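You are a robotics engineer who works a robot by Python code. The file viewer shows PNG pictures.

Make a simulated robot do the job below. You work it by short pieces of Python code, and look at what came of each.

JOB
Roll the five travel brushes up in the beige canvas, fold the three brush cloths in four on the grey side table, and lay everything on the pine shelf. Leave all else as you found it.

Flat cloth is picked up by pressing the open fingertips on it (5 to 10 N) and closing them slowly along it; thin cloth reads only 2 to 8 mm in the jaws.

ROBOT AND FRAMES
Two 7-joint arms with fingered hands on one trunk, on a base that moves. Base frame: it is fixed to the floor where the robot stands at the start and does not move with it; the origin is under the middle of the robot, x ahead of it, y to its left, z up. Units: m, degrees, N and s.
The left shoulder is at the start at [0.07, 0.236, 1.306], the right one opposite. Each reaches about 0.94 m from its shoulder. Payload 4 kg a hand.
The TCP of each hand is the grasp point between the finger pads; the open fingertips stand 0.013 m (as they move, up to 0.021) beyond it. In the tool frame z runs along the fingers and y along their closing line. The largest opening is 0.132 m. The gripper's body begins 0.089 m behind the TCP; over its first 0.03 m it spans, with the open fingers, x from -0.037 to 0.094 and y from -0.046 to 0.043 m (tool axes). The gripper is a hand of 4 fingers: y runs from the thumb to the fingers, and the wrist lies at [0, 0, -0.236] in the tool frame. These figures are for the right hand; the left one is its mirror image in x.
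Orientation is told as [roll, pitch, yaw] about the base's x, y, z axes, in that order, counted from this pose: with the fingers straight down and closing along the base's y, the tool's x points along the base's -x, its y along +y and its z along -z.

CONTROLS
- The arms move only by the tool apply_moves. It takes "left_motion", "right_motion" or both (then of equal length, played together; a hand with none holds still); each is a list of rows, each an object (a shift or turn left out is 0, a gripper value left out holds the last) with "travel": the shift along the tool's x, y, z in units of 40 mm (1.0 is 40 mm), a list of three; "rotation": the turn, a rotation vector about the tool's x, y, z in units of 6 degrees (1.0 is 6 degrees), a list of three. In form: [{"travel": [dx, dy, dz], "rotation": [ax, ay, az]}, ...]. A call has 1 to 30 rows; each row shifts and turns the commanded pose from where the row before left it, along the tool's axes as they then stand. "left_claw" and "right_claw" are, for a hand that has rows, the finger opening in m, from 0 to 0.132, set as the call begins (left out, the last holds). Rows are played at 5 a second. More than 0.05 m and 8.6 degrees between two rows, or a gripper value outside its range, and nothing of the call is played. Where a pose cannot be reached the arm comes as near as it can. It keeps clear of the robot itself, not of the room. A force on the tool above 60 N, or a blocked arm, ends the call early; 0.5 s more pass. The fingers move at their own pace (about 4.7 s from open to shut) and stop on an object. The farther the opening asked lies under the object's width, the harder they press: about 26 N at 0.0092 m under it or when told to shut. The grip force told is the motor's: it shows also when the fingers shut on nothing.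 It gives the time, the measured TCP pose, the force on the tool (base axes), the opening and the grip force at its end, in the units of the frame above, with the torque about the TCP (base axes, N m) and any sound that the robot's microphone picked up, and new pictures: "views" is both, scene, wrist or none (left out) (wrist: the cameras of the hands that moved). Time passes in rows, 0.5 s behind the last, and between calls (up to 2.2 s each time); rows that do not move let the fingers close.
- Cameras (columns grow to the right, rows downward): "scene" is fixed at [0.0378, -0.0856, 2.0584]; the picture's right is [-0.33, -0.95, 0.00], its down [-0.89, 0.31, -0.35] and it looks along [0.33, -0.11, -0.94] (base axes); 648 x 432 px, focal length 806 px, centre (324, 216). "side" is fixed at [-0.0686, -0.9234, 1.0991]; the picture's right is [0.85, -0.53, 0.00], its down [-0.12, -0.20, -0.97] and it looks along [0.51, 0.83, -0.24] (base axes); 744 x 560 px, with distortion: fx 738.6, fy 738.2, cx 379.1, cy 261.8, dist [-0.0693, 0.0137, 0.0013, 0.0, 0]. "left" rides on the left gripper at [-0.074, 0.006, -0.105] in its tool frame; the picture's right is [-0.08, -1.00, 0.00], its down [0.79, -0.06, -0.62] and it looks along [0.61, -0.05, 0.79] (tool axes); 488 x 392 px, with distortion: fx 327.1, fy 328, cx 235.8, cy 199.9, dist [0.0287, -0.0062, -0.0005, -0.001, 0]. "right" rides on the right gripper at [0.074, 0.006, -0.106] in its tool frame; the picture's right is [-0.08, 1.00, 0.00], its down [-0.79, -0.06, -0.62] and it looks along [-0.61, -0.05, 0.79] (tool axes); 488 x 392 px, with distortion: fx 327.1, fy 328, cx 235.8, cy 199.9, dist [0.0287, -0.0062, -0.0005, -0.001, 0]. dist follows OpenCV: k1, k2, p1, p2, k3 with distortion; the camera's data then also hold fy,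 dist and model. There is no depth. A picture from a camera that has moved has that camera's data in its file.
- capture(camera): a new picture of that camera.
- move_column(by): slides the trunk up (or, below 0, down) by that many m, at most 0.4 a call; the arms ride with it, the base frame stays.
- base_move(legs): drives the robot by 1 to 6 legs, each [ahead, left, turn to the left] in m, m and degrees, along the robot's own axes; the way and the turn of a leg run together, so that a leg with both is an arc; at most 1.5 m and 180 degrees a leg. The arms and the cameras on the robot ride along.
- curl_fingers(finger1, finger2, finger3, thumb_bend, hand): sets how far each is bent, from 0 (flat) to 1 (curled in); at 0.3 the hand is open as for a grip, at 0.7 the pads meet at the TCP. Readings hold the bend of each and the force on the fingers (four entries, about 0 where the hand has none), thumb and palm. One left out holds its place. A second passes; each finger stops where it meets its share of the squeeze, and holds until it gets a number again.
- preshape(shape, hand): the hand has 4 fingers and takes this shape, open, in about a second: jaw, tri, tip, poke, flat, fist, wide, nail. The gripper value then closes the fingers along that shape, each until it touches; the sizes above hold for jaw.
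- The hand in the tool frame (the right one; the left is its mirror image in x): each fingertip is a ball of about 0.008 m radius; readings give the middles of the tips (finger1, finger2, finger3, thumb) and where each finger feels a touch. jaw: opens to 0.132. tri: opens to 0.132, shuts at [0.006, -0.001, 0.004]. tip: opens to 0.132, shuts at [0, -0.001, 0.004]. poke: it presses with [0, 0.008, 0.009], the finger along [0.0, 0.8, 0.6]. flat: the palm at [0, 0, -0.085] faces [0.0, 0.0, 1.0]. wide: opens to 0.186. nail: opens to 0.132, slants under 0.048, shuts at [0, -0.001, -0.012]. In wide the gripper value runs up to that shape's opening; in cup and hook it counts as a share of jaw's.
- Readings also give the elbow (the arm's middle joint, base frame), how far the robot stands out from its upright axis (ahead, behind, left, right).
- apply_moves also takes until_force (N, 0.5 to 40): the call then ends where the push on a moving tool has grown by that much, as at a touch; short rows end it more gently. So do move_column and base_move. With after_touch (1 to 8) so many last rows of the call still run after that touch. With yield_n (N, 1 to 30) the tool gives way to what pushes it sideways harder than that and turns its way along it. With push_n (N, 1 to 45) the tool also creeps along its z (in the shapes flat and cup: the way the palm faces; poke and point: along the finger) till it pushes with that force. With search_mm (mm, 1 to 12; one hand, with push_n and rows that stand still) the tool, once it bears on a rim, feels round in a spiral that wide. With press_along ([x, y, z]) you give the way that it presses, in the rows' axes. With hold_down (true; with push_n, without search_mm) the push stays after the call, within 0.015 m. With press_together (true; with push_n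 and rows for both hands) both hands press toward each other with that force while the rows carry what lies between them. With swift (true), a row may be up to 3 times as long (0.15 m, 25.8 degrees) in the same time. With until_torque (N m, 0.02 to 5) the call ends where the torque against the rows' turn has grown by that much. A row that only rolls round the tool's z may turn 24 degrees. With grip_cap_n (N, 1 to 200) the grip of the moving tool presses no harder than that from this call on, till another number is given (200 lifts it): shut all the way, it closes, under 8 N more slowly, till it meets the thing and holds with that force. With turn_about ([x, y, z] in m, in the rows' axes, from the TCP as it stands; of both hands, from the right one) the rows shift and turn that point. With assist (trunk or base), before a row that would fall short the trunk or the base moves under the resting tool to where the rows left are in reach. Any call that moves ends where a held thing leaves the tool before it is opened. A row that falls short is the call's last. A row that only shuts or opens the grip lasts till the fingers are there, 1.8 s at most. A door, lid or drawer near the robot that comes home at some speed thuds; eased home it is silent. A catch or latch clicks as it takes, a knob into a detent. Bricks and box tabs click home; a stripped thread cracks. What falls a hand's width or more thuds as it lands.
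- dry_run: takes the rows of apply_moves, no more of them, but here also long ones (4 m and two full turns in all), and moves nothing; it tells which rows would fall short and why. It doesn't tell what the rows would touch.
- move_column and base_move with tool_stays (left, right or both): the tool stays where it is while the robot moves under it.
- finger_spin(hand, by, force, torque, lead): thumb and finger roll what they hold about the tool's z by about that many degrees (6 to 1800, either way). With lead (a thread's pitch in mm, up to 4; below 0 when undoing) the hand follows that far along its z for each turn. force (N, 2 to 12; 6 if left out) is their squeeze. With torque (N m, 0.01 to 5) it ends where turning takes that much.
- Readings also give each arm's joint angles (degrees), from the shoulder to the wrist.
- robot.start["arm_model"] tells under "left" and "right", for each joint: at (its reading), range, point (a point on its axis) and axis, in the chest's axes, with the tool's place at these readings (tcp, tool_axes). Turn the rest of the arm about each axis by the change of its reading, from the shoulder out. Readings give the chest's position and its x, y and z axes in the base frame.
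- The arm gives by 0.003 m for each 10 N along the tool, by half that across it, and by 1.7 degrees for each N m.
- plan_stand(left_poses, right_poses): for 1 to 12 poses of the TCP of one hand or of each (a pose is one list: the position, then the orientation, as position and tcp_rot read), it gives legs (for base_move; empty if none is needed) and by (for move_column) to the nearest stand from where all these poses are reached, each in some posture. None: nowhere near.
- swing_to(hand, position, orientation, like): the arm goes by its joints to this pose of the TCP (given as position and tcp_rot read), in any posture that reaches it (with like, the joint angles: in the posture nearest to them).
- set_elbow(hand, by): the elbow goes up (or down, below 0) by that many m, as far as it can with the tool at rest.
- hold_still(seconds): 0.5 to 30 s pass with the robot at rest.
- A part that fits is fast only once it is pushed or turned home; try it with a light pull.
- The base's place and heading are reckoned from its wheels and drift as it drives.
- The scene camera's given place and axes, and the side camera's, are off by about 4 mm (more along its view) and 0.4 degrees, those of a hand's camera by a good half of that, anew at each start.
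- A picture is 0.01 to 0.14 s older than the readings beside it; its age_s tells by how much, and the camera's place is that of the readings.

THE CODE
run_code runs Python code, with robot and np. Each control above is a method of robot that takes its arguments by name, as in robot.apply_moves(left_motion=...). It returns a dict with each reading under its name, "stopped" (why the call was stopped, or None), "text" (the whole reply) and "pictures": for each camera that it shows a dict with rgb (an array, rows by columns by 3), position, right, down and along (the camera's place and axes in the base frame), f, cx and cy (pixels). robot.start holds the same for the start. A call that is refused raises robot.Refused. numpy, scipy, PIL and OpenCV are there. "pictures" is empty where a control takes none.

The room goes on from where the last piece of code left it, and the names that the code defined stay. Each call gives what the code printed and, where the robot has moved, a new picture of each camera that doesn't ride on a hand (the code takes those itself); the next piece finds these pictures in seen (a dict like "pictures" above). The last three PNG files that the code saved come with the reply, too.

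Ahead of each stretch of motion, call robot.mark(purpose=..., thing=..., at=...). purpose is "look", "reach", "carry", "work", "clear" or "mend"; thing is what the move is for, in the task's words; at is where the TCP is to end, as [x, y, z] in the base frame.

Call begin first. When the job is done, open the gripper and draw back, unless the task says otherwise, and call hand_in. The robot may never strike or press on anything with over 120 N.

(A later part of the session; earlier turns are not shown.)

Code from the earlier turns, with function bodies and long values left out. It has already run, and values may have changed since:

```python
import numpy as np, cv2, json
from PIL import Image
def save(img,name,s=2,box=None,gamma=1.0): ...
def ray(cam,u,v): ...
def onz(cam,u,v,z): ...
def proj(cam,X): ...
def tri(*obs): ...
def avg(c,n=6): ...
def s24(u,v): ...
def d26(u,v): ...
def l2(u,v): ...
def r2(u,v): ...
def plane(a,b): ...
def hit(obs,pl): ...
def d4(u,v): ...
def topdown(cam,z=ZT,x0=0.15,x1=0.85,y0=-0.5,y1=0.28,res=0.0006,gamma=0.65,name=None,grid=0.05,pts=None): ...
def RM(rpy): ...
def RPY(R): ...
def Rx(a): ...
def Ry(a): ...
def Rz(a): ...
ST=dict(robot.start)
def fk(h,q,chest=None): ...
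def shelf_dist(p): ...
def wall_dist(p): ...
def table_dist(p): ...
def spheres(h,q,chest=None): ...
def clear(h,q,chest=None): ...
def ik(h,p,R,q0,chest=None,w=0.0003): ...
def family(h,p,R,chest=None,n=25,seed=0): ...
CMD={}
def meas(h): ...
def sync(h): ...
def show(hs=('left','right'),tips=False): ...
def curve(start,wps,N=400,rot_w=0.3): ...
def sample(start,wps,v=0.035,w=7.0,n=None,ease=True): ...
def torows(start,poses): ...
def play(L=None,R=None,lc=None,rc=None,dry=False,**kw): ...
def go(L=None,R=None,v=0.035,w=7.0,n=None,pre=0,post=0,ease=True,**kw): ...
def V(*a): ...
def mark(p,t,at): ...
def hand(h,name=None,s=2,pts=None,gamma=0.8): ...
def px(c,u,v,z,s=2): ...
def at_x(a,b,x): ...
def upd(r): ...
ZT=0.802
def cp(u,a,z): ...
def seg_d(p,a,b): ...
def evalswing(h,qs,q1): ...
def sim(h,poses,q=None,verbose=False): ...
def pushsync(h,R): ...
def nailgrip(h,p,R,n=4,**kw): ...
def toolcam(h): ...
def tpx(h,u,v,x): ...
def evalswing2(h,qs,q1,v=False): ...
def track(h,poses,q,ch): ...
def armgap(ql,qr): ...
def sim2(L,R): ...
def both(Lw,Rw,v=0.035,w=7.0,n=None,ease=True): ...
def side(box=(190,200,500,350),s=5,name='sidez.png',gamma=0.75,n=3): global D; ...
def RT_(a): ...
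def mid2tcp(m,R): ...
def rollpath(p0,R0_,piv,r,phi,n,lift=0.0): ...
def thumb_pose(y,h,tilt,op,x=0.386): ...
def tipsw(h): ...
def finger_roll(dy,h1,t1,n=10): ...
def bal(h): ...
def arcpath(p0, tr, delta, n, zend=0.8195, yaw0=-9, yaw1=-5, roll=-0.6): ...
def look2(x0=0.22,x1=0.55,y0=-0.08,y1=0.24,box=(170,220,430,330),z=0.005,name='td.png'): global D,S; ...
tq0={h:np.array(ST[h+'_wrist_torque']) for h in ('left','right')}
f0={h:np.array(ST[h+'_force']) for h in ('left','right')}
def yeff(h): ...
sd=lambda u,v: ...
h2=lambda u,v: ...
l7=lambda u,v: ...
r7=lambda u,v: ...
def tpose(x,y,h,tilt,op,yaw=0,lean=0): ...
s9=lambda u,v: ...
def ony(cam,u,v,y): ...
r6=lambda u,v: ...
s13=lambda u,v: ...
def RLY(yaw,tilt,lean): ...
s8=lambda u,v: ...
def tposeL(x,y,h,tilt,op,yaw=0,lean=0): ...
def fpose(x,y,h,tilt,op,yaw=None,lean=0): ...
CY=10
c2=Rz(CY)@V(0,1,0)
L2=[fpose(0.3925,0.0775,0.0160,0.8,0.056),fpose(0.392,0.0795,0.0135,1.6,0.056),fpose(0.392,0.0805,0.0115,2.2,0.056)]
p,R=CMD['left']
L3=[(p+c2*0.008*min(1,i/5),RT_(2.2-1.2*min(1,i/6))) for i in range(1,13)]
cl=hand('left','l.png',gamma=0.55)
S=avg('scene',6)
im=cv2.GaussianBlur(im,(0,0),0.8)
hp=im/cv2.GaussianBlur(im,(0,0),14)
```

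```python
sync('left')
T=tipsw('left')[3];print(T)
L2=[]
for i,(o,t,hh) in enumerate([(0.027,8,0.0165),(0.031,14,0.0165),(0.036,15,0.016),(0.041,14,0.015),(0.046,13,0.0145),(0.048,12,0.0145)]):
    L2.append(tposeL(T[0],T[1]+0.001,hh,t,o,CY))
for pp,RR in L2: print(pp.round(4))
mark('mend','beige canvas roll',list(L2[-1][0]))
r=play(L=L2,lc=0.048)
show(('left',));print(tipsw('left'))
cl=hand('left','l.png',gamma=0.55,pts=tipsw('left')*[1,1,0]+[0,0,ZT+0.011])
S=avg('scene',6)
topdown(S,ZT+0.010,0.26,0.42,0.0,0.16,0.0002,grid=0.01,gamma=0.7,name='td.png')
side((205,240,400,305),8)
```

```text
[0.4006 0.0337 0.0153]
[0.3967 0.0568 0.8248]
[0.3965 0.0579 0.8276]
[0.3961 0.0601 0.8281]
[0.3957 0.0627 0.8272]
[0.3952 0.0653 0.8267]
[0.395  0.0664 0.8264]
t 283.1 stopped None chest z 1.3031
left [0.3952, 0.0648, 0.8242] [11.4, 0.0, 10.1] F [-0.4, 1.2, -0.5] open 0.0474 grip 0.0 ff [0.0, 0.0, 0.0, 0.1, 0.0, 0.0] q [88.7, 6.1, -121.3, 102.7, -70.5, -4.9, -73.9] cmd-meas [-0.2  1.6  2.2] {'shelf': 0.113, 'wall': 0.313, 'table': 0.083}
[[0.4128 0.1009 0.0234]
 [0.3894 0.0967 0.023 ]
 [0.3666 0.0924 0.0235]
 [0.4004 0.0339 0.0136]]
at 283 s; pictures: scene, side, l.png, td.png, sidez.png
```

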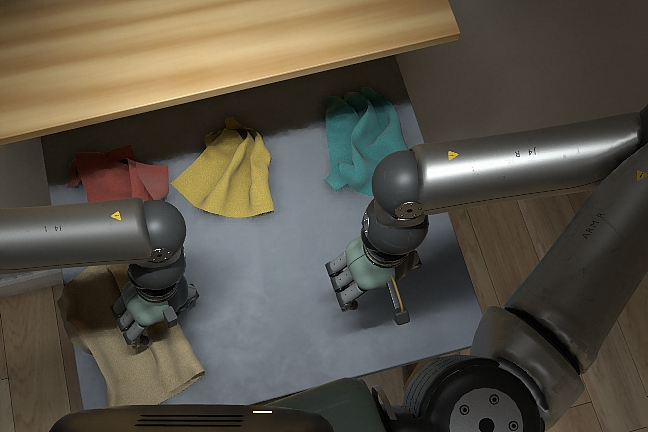

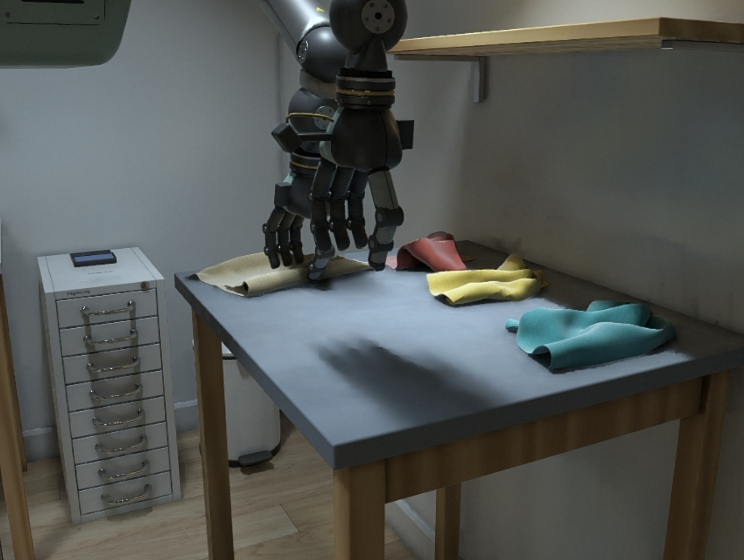

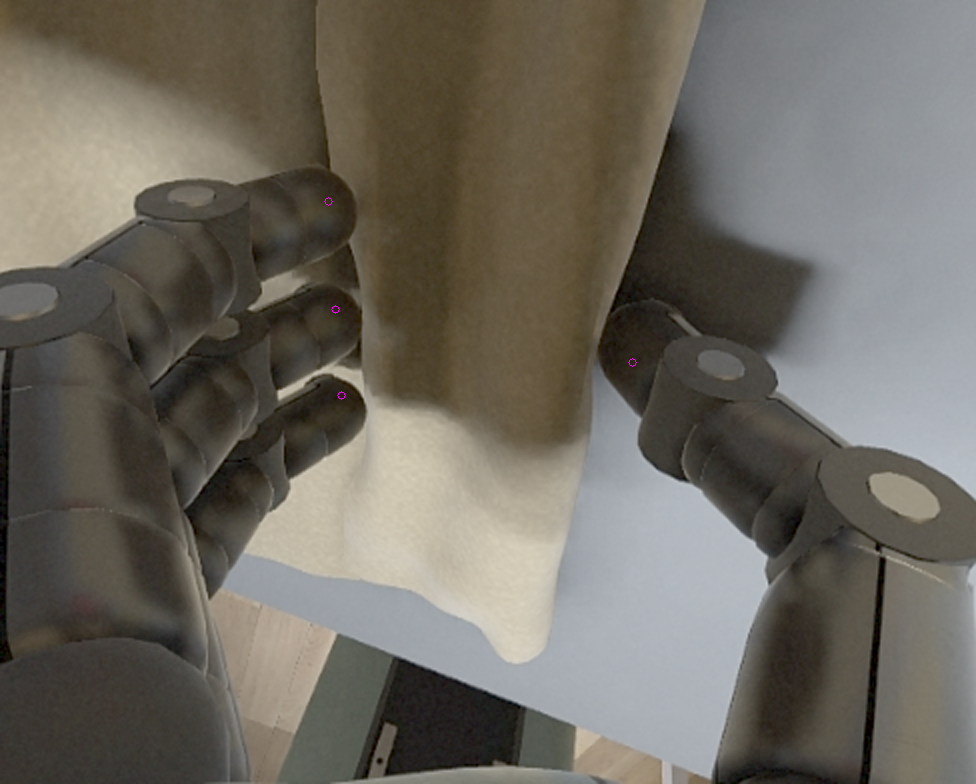

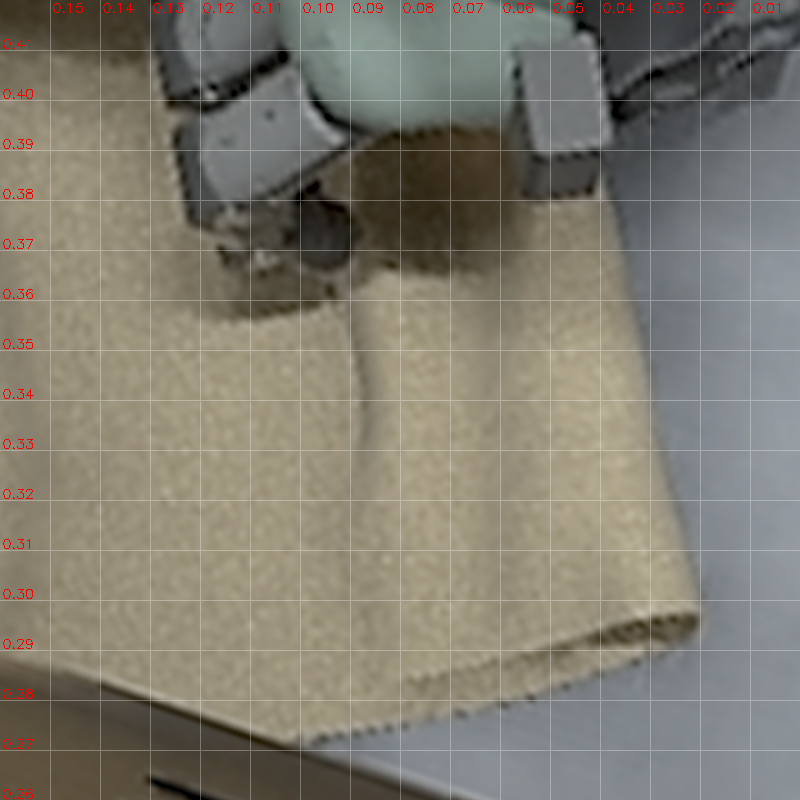

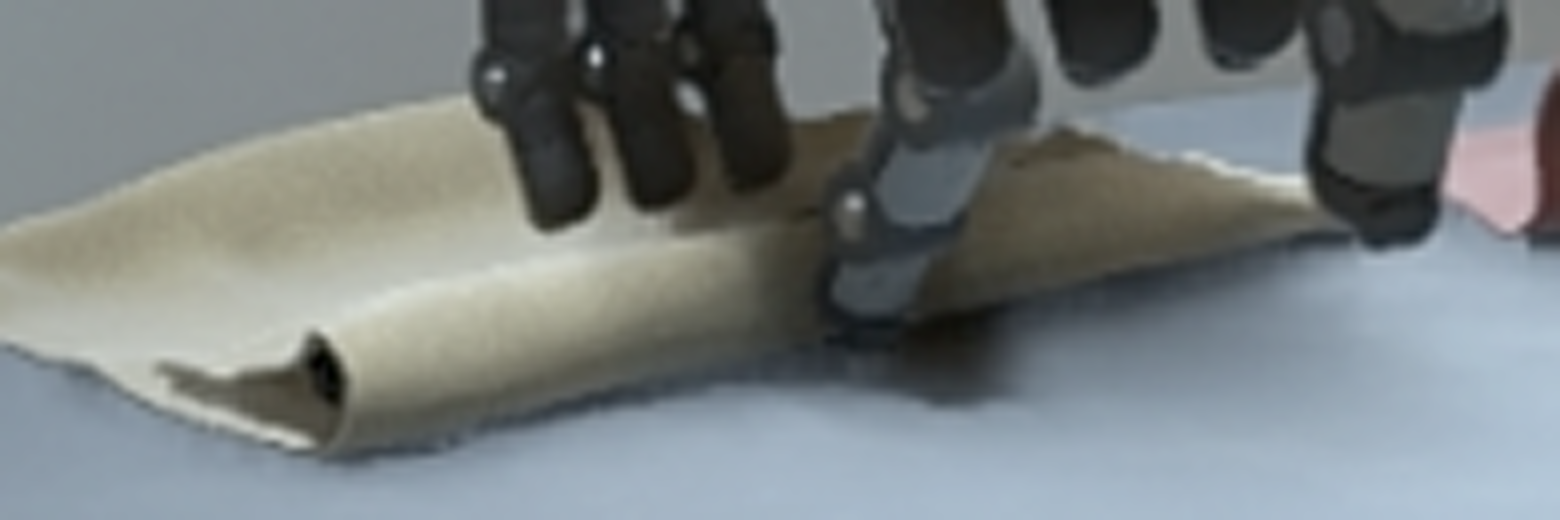

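```python
L2=[fpose(0.3905,0.091,0.026,10,0.043),fpose(0.391,0.0868,0.023,8,0.041),fpose(0.391,0.0868,0.020,6,0.041),fpose(0.391,0.0875,0.017,4,0.041),fpose(0.391,0.089,0.0145,3,0.041),fpose(0.3905,0.0905,0.0125,2.2,0.041),fpose(0.3905,0.0915,0.0115,2,0.041)]
mark('mend','beige canvas roll',list(L2[-1][0]))
f0['left']=np.array(ST['left_force']);tq0['left']=np.array(ST['left_wrist_torque'])
r=play(L=L2,lc=0.041,until_force=4.0)
show(('left',));print(tipsw('left'));bal('left')
cl=hand('left','l.png',gamma=0.5)
side((205,240,400,305),8)
```

```text
t 284.5 stopped stopped in row 5 (left hand): the force on the tool changed by as much as was asked; the commanded pose now lies on the row's line, as far along as the tool got chest z 1.3012
left [0.3956, 0.0565, 0.8228] [6.0, -0.3, 10.1] F [-0.2, 1.3, 2.1] open 0.0411 grip 0.1 ff [0.0, 0.0, 0.0, 0.1, 0.0, 0.1] q [89.5, 9.4, -121.6, 106.2, -65.3, -7.8, -74.5] cmd-meas [0. 0. 0.] {'shelf': 0.116, 'wall': 0.315, 'table': 0.084}
[[0.4129 0.0897 0.0191]
 [0.3905 0.0856 0.0187]
 [0.3676 0.0816 0.0176]
 [0.401  0.0273 0.0155]]
left dF [0.2 0.1 2.6] dT [0.11 0.05 0.  ] tips z [0.0191 0.0187 0.0176 0.0155]
at 285 s; pictures: scene, side, l.png, sidez.png
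```

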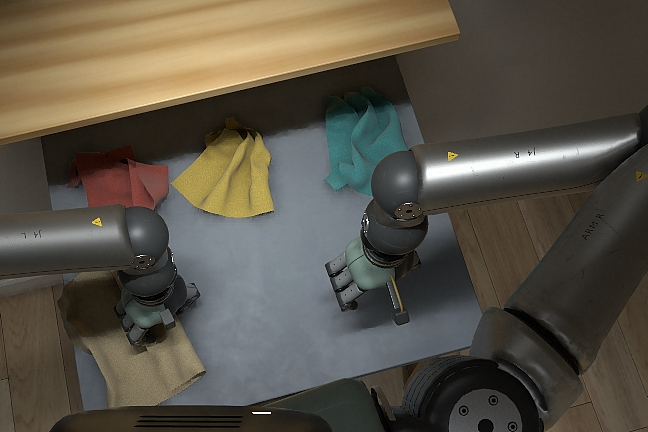

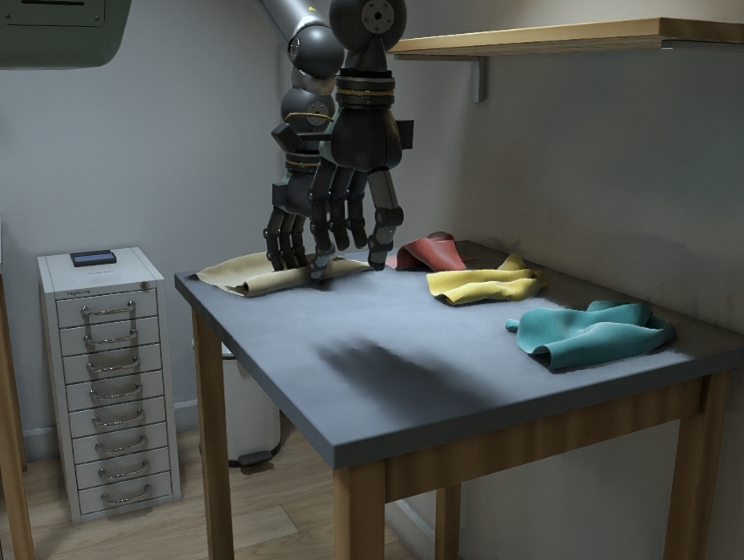

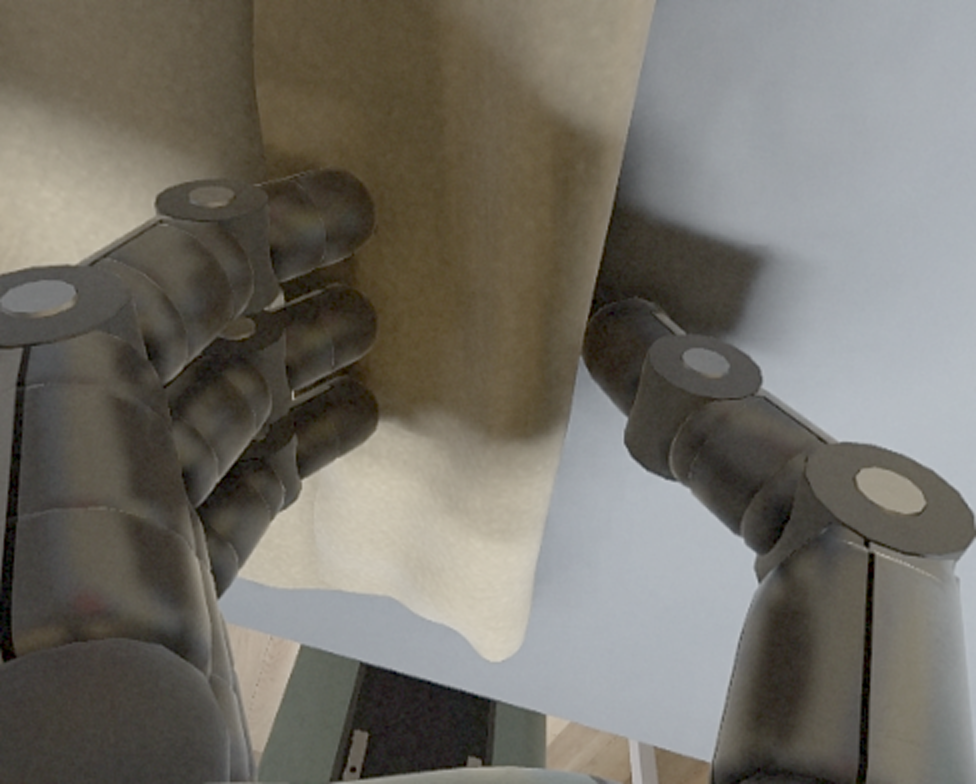

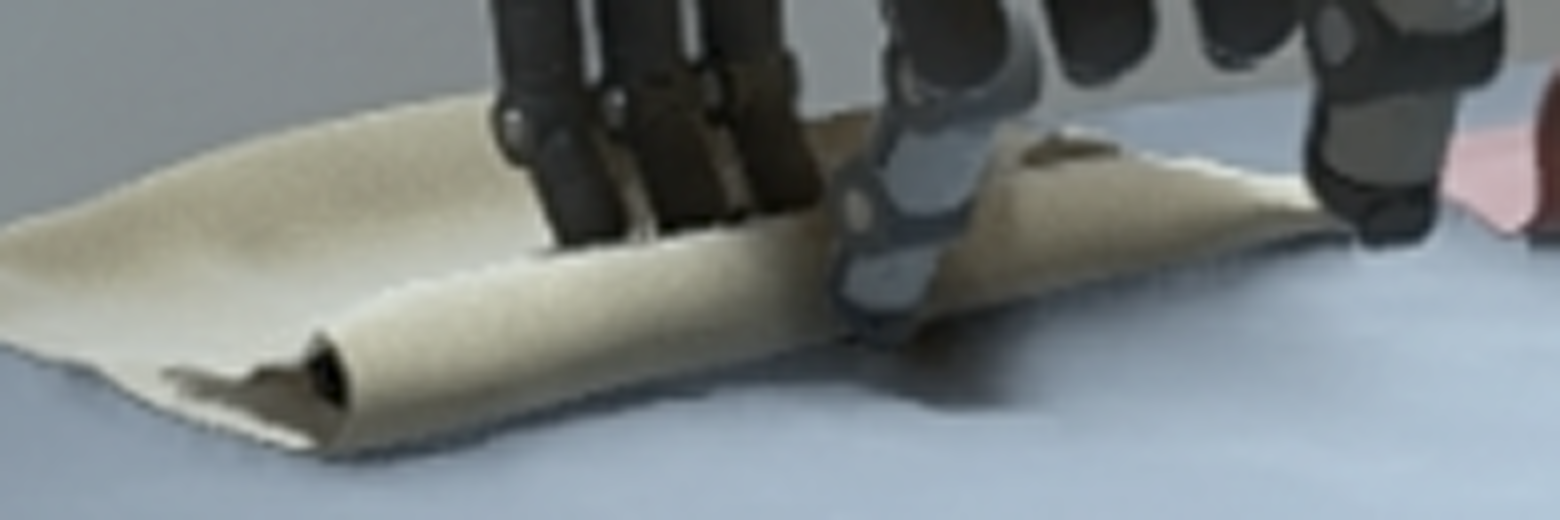

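```python
sync('left')
L2=[fpose(0.3905,0.086,0.0245,7,0.043),fpose(0.3895,0.092,0.0255,7,0.048),fpose(0.388,0.100,0.023,5,0.053),fpose(0.3875,0.1025,0.018,3,0.056),fpose(0.3875,0.1025,0.0155,1.5,0.056)]
mark('mend','beige canvas roll',list(L2[-1][0]))
r=play(L=L2,lc=0.056)
print(tipsw('left'));bal('left')
cl0=hand('left','l0.png',gamma=0.5)
```

```text
[[0.41   0.1075 0.0161]
 [0.3876 0.104  0.0156]
 [0.364  0.0998 0.0159]
 [0.3999 0.0312 0.0167]]
left dF [-0.6 -0.6 -0.1] dT [ 0.08 -0.11  0.  ] tips z [0.0161 0.0156 0.0159 0.0167]
at 286 s; pictures: scene, side, l0.png
```

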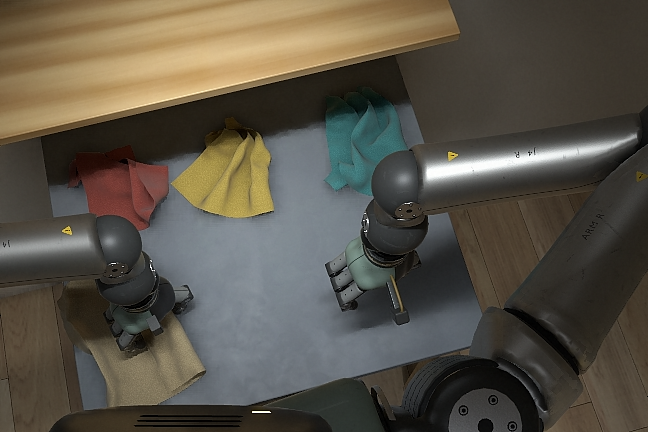

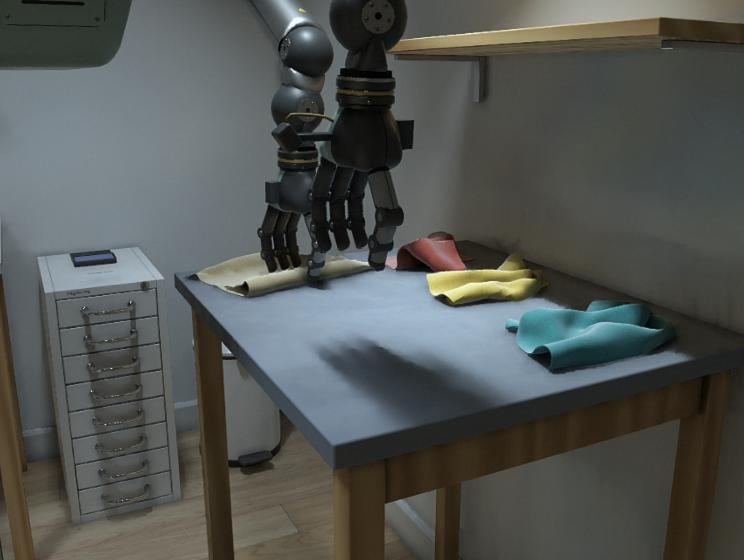

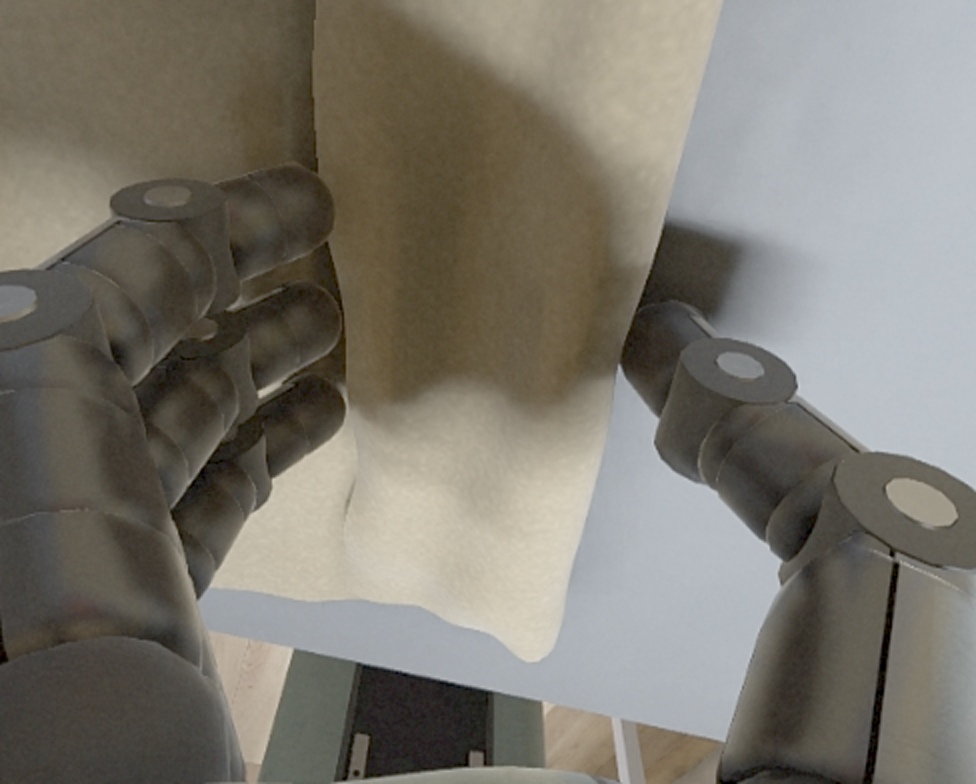

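```python
p,R=CMD['left'];print(p,meas('left')[0])
dz=[-0.0018,-0.0025,-0.0035,-0.0045,-0.0052]+[-0.0055]*8
dy=[-0.002,-0.004,-0.006,-0.007,-0.008]+[-0.008]*8
L3=[(p+c2*a+V(0,0,b),RT_(1.5)) for a,b in zip(dy,dz)]
mark('work','beige canvas roll',list(L3[-1][0]))
r=play(L=L3,lc=0,grip_cap_n=5)
show(('left',),True);print(tipsw('left'));bal('left')
cl=hand('left','l.png',gamma=0.55)
S=avg('scene',4)
topdown(S,ZT+0.012,0.24,0.58,-0.02,0.22,0.0004,grid=0.02,gamma=0.6,name='td.png')
side((205,240,400,305),8)
```

```text
[0.39376008 0.0669973  0.82212274] [0.3936 0.0678 0.8224]
t 288.7 stopped None chest z 1.3013
left [0.3956, 0.0603, 0.8186] [1.3, 0.2, 10.2] F [-0.5, 1.4, 4.6] open 0.0321 grip 5.0 ff [0.1, 0.0, 0.0, 0.0, 0.1, 0.0] q [88.8, 14.5, -121.7, 108.9, -60.9, -10.8, -77.9] cmd-meas [-0.5 -1.2 -2. ] {'shelf': 0.117, 'wall': 0.317, 'table': 0.08}
   tips [[-0.0236, 0.0209, 0.0054], [-0.0002, 0.0224, 0.0064], [0.0228, 0.0221, 0.0058], [0.0001, -0.0306, 0.0036]] bend [0.62, 0.62, 0.62, 0.58]
[[0.4151 0.0851 0.0113]
 [0.3918 0.0824 0.0104]
 [0.3692 0.078  0.011 ]
 [0.4009 0.0302 0.0128]]
left dF [-0.1  0.2  5.1] dT [ 0.09 -0.01  0.01] tips z [0.0113 0.0104 0.011  0.0128]
at 289 s; pictures: scene, side, l.png, td.png, sidez.png
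```

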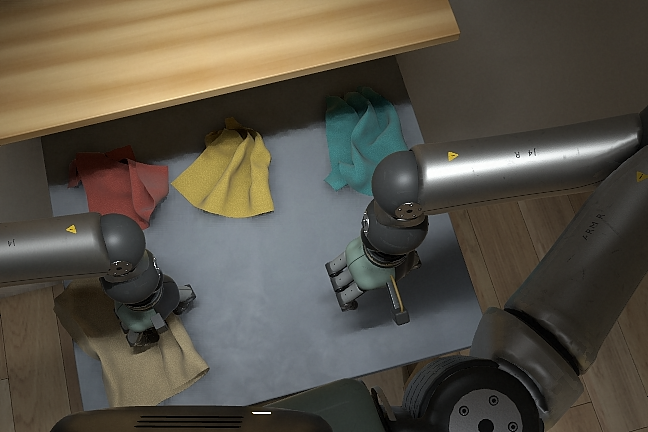

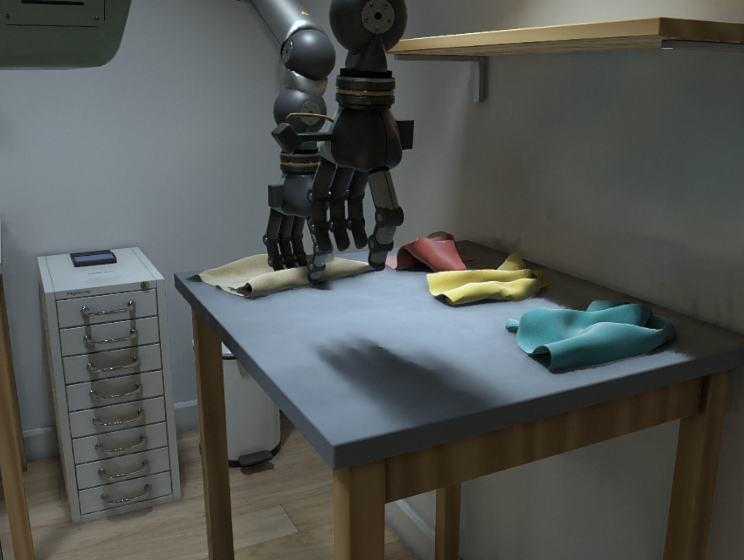

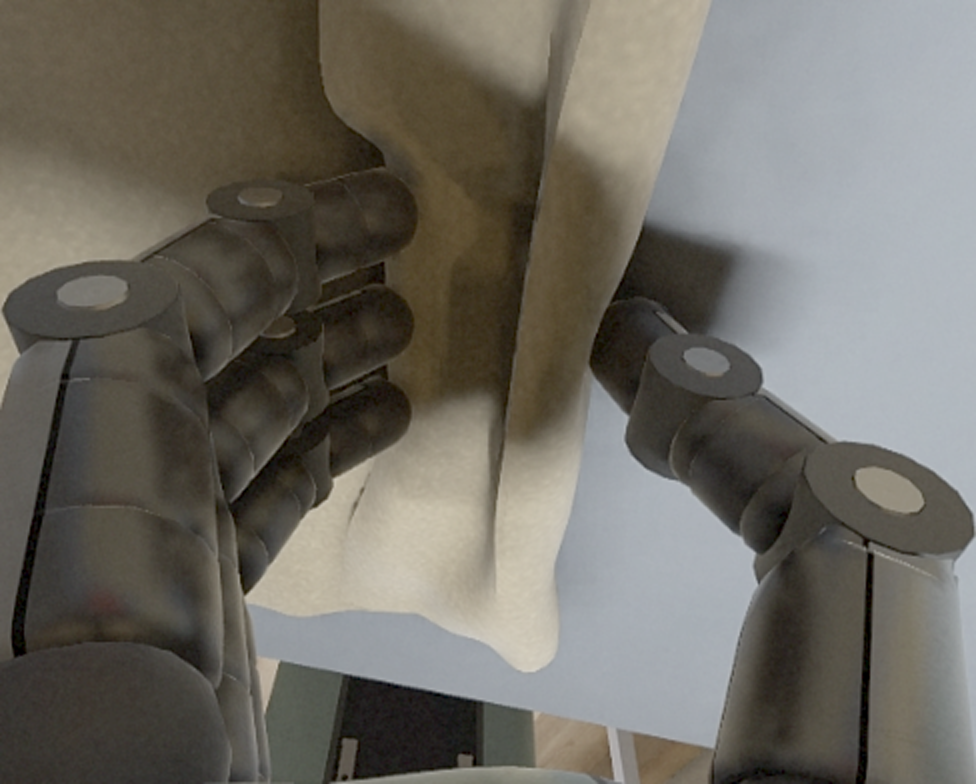

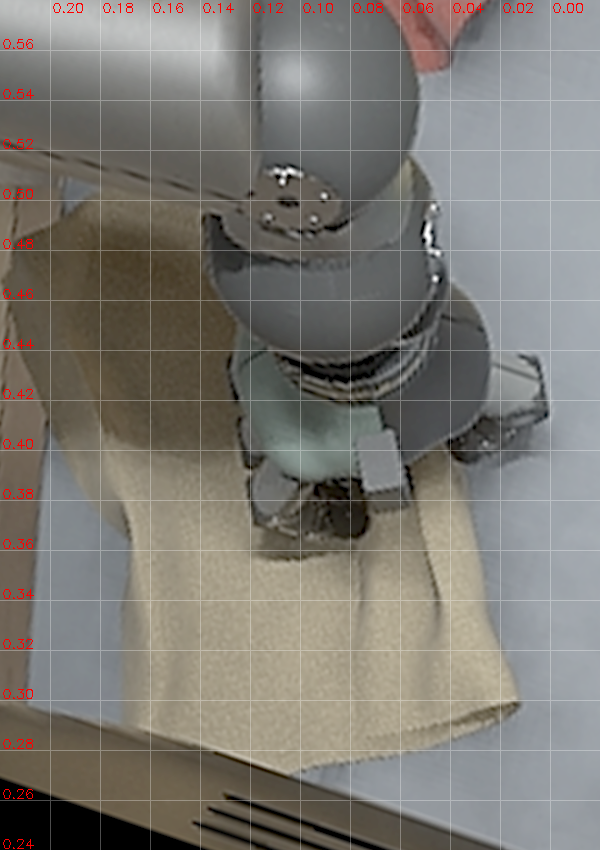

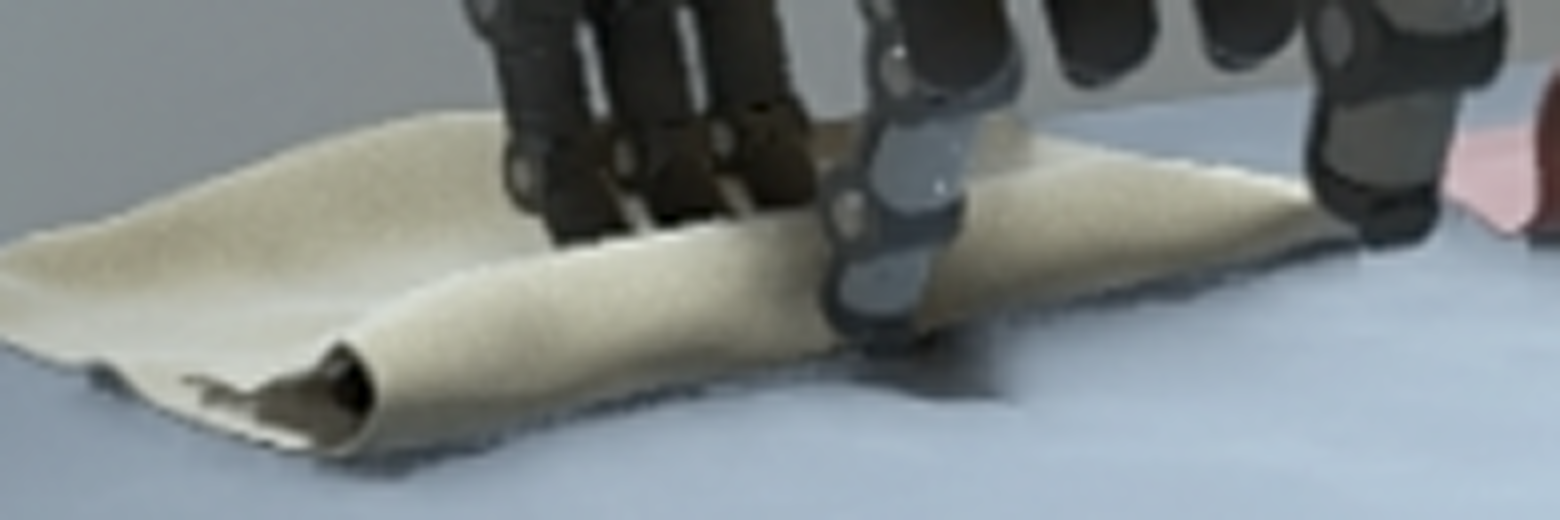

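```python
sync('left')
p,R=meas('left')
CY=-1;c1=Rz(CY)@V(1,0,0);c2=Rz(CY)@V(0,1,0)
L2=sample(CMD['left'],[(p+V(-0.012,-0.062,0.0008),RT_(0))],n=12)
sim('left',L2)
mark('work','beige canvas roll',list(L2[-1][0]))
r=play(L=L2)
show(('left',),True);print(tipsw('left'));bal('left')
cl=hand('left','l.png',gamma=0.55)
S=avg('scene',4)
topdown(S,ZT+0.012,0.24,0.58,-0.06,0.20,0.0004,grid=0.02,gamma=0.6,name='td.png')
side((215,240,410,310),8)
```

```text
sim left end q [  88.    6. -120.  105.  -60.  -10.  -84.] err 0.0 {'shelf': 0.115, 'wall': 0.314, 'table': 0.079}
t 291.5 stopped None chest z 1.3015
left [0.3827, -0.0014, 0.8182] [0.4, 0.2, -1.2] F [-0.3, 2.6, 7.4] open 0.0321 grip 5.8 ff [0.2, 0.2, 0.0, 0.1, 0.1, 0.0] q [87.8, 5.2, -120.1, 104.7, -61.4, -9.5, -83.5] cmd-meas [ 0.9 -0.3  1.2] {'shelf': 0.124, 'wall': 0.322, 'table': 0.08}
   tips [[-0.0236, 0.0209, 0.0054], [-0.0002, 0.0224, 0.0064], [0.0228, 0.0222, 0.0044], [0.0003, -0.0307, 0.0046]] bend [0.62, 0.62, 0.62, 0.58]
[[ 0.4067  0.019   0.0105]
 [ 0.3833  0.0209  0.0096]
 [ 0.3604  0.0212  0.0117]
 [ 0.3817 -0.0321  0.0119]]
left dF [0.1 1.4 7.9] dT [0.15 0.   0.04] tips z [0.0105 0.0096 0.0117 0.0119]
at 292 s; pictures: scene, side, l.png, td.png, sidez.png
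```

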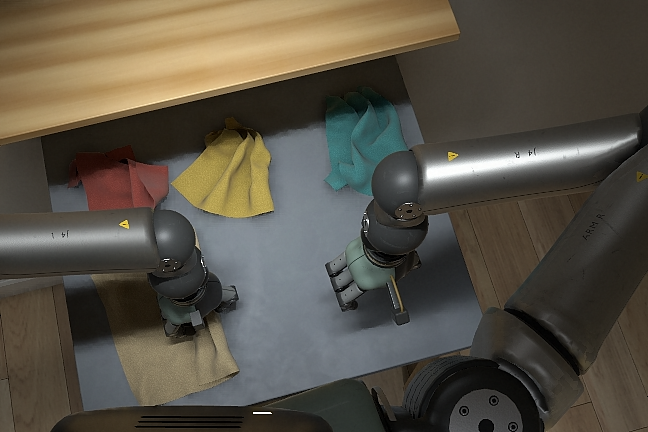

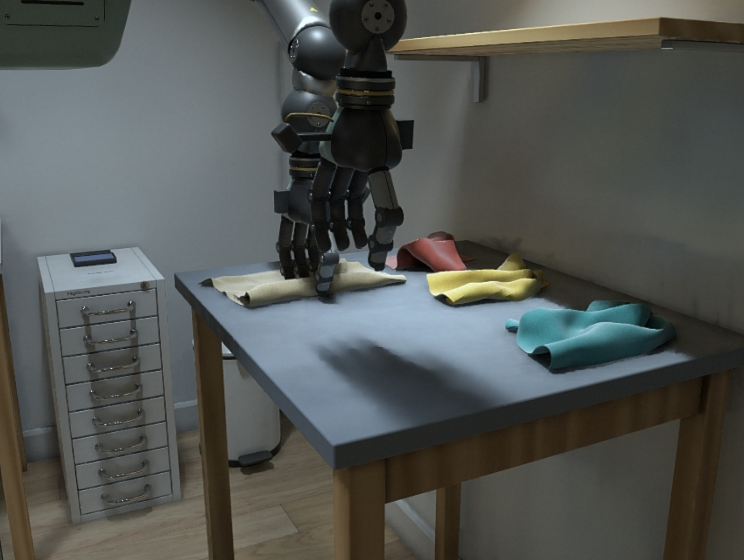

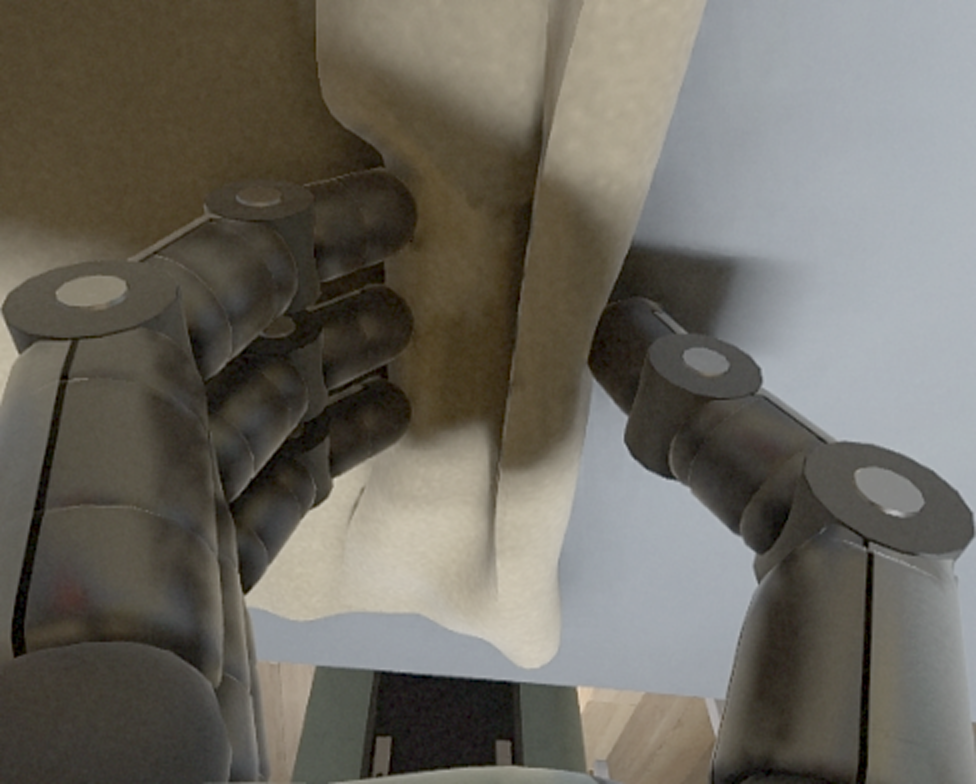

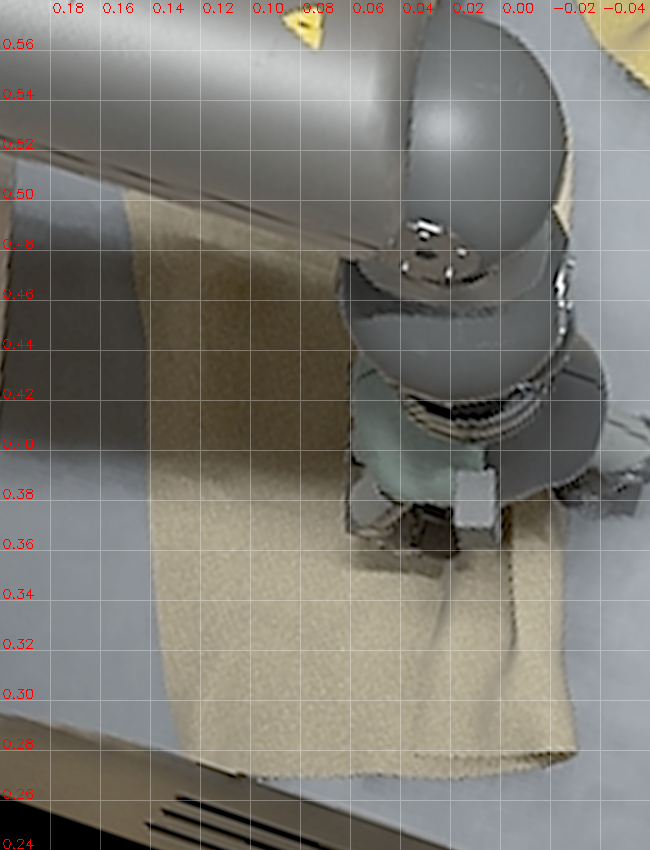

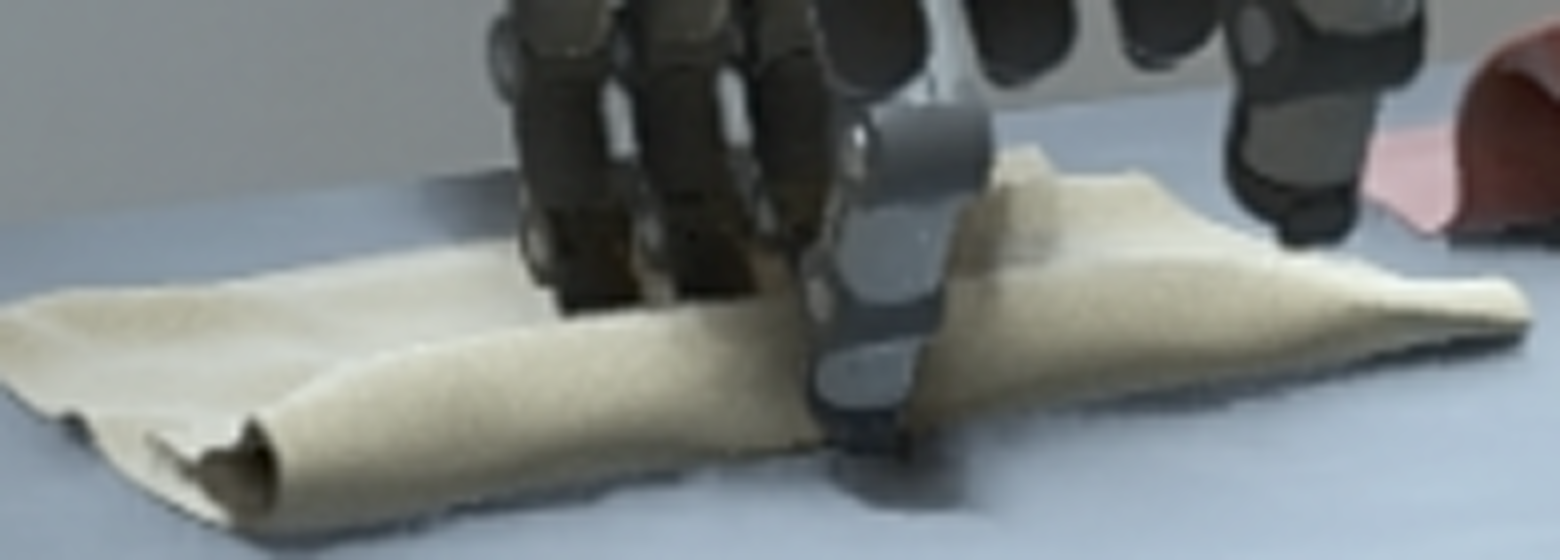

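```python
show(['left'],True)
```

```text
t 291.5 stopped None chest z 1.3015
left [0.3827, -0.0014, 0.8182] [0.4, 0.2, -1.2] F [-0.3, 2.6, 7.4] open 0.0321 grip 5.8 ff [0.2, 0.2, 0.0, 0.1, 0.1, 0.0] q [87.8, 5.2, -120.1, 104.7, -61.4, -9.5, -83.5] cmd-meas [ 0.9 -0.3  1.2] {'shelf': 0.124, 'wall': 0.322, 'table': 0.08}
   tips [[-0.0236, 0.0209, 0.0054], [-0.0002, 0.0224, 0.0064], [0.0228, 0.0222, 0.0044], [0.0003, -0.0307, 0.0046]] bend [0.62, 0.62, 0.62, 0.58]
at 292 s; pictures: none, as the robot has not moved
```

```python
S=avg('scene',3)
topdown(S,ZT,0.2,0.85,-0.5,0.28,0.0008,name='top.png')
side()
c=hand('left')
```

```text
at 292 s; pictures: top.png, sidez.png, left.png
```

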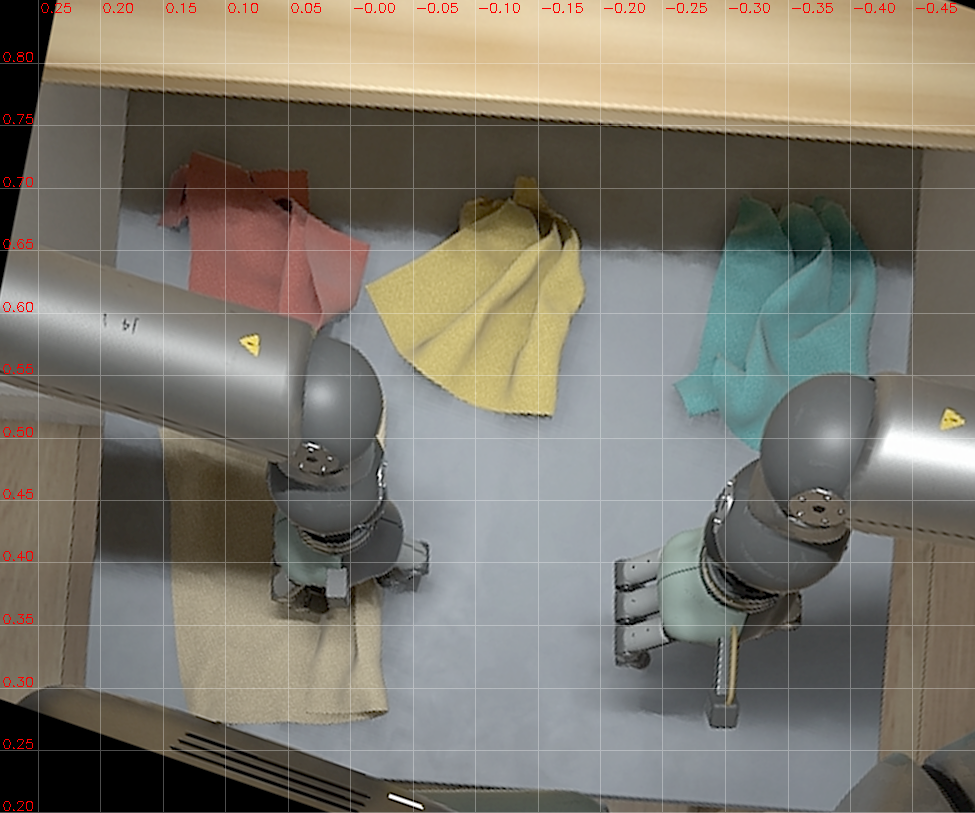

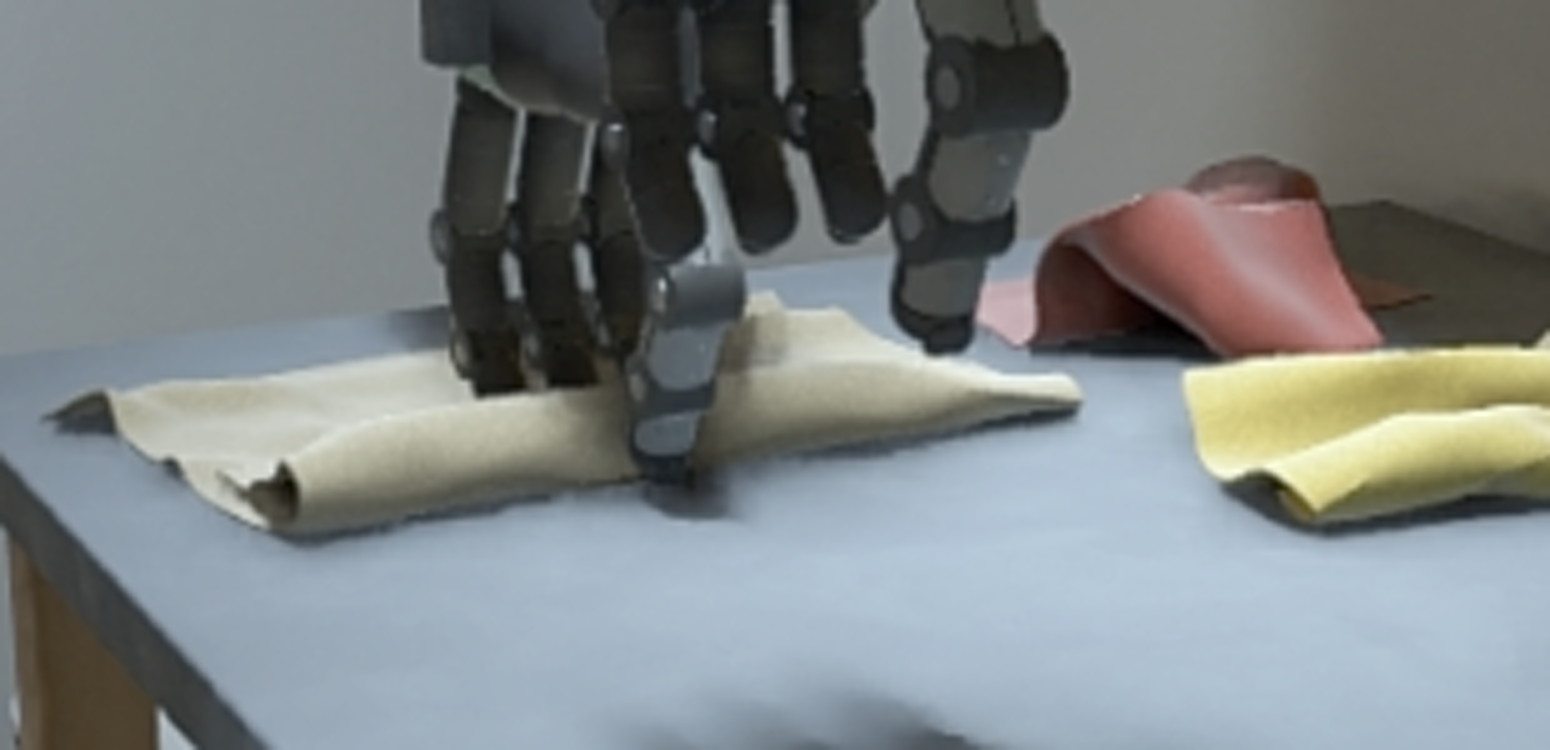

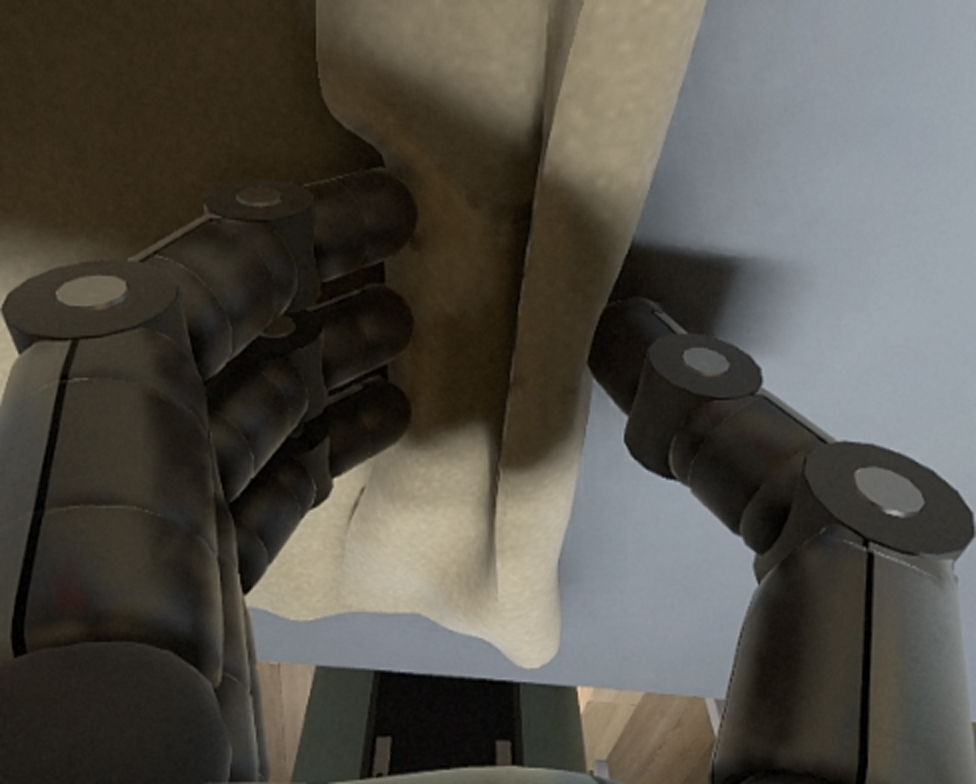

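```python
sync('left')
P=finger_roll(0.004,0.015,-48,12)
mark('work','roll the brushes up in the canvas',P[-1][0])
r=play(L=P+[P[-1]],grip_cap_n=5)
show(['left'],True);print(tipsw('left'))
side();c=hand('left')
```

```text
t 293.6 stopped stopped in row 9 (left hand): the held thing left the tool; the commanded pose is now the measured one chest z 1.3012
left [0.3835, 0.0101, 0.8327] [-36.3, -0.4, -0.9] F [0.8, 0.6, -0.2] open 0.0165 grip 0.0 ff [0.1, 0.0, 0.0, 0.0, 0.0, 0.1] q [79.9, 39.1, -122.1, 115.9, -22.7, -8.5, -118.6] cmd-meas [0. 0. 0.] {'shelf': 0.155, 'wall': 0.327, 'table': 0.072}
   tips [[-0.023, 0.0137, 0.0042], [0.0, 0.0147, 0.006], [0.0231, 0.0149, 0.006], [0.0, -0.0204, 0.0033]] bend [0.66, 0.66, 0.66, 0.63]
[[ 0.4067  0.0181  0.0192]
 [ 0.3837  0.0182  0.017 ]
 [ 0.3606  0.0187  0.0168]
 [ 0.3831 -0.0081  0.0404]]
at 295 s; pictures: scene, side, sidez.png, left.png
```

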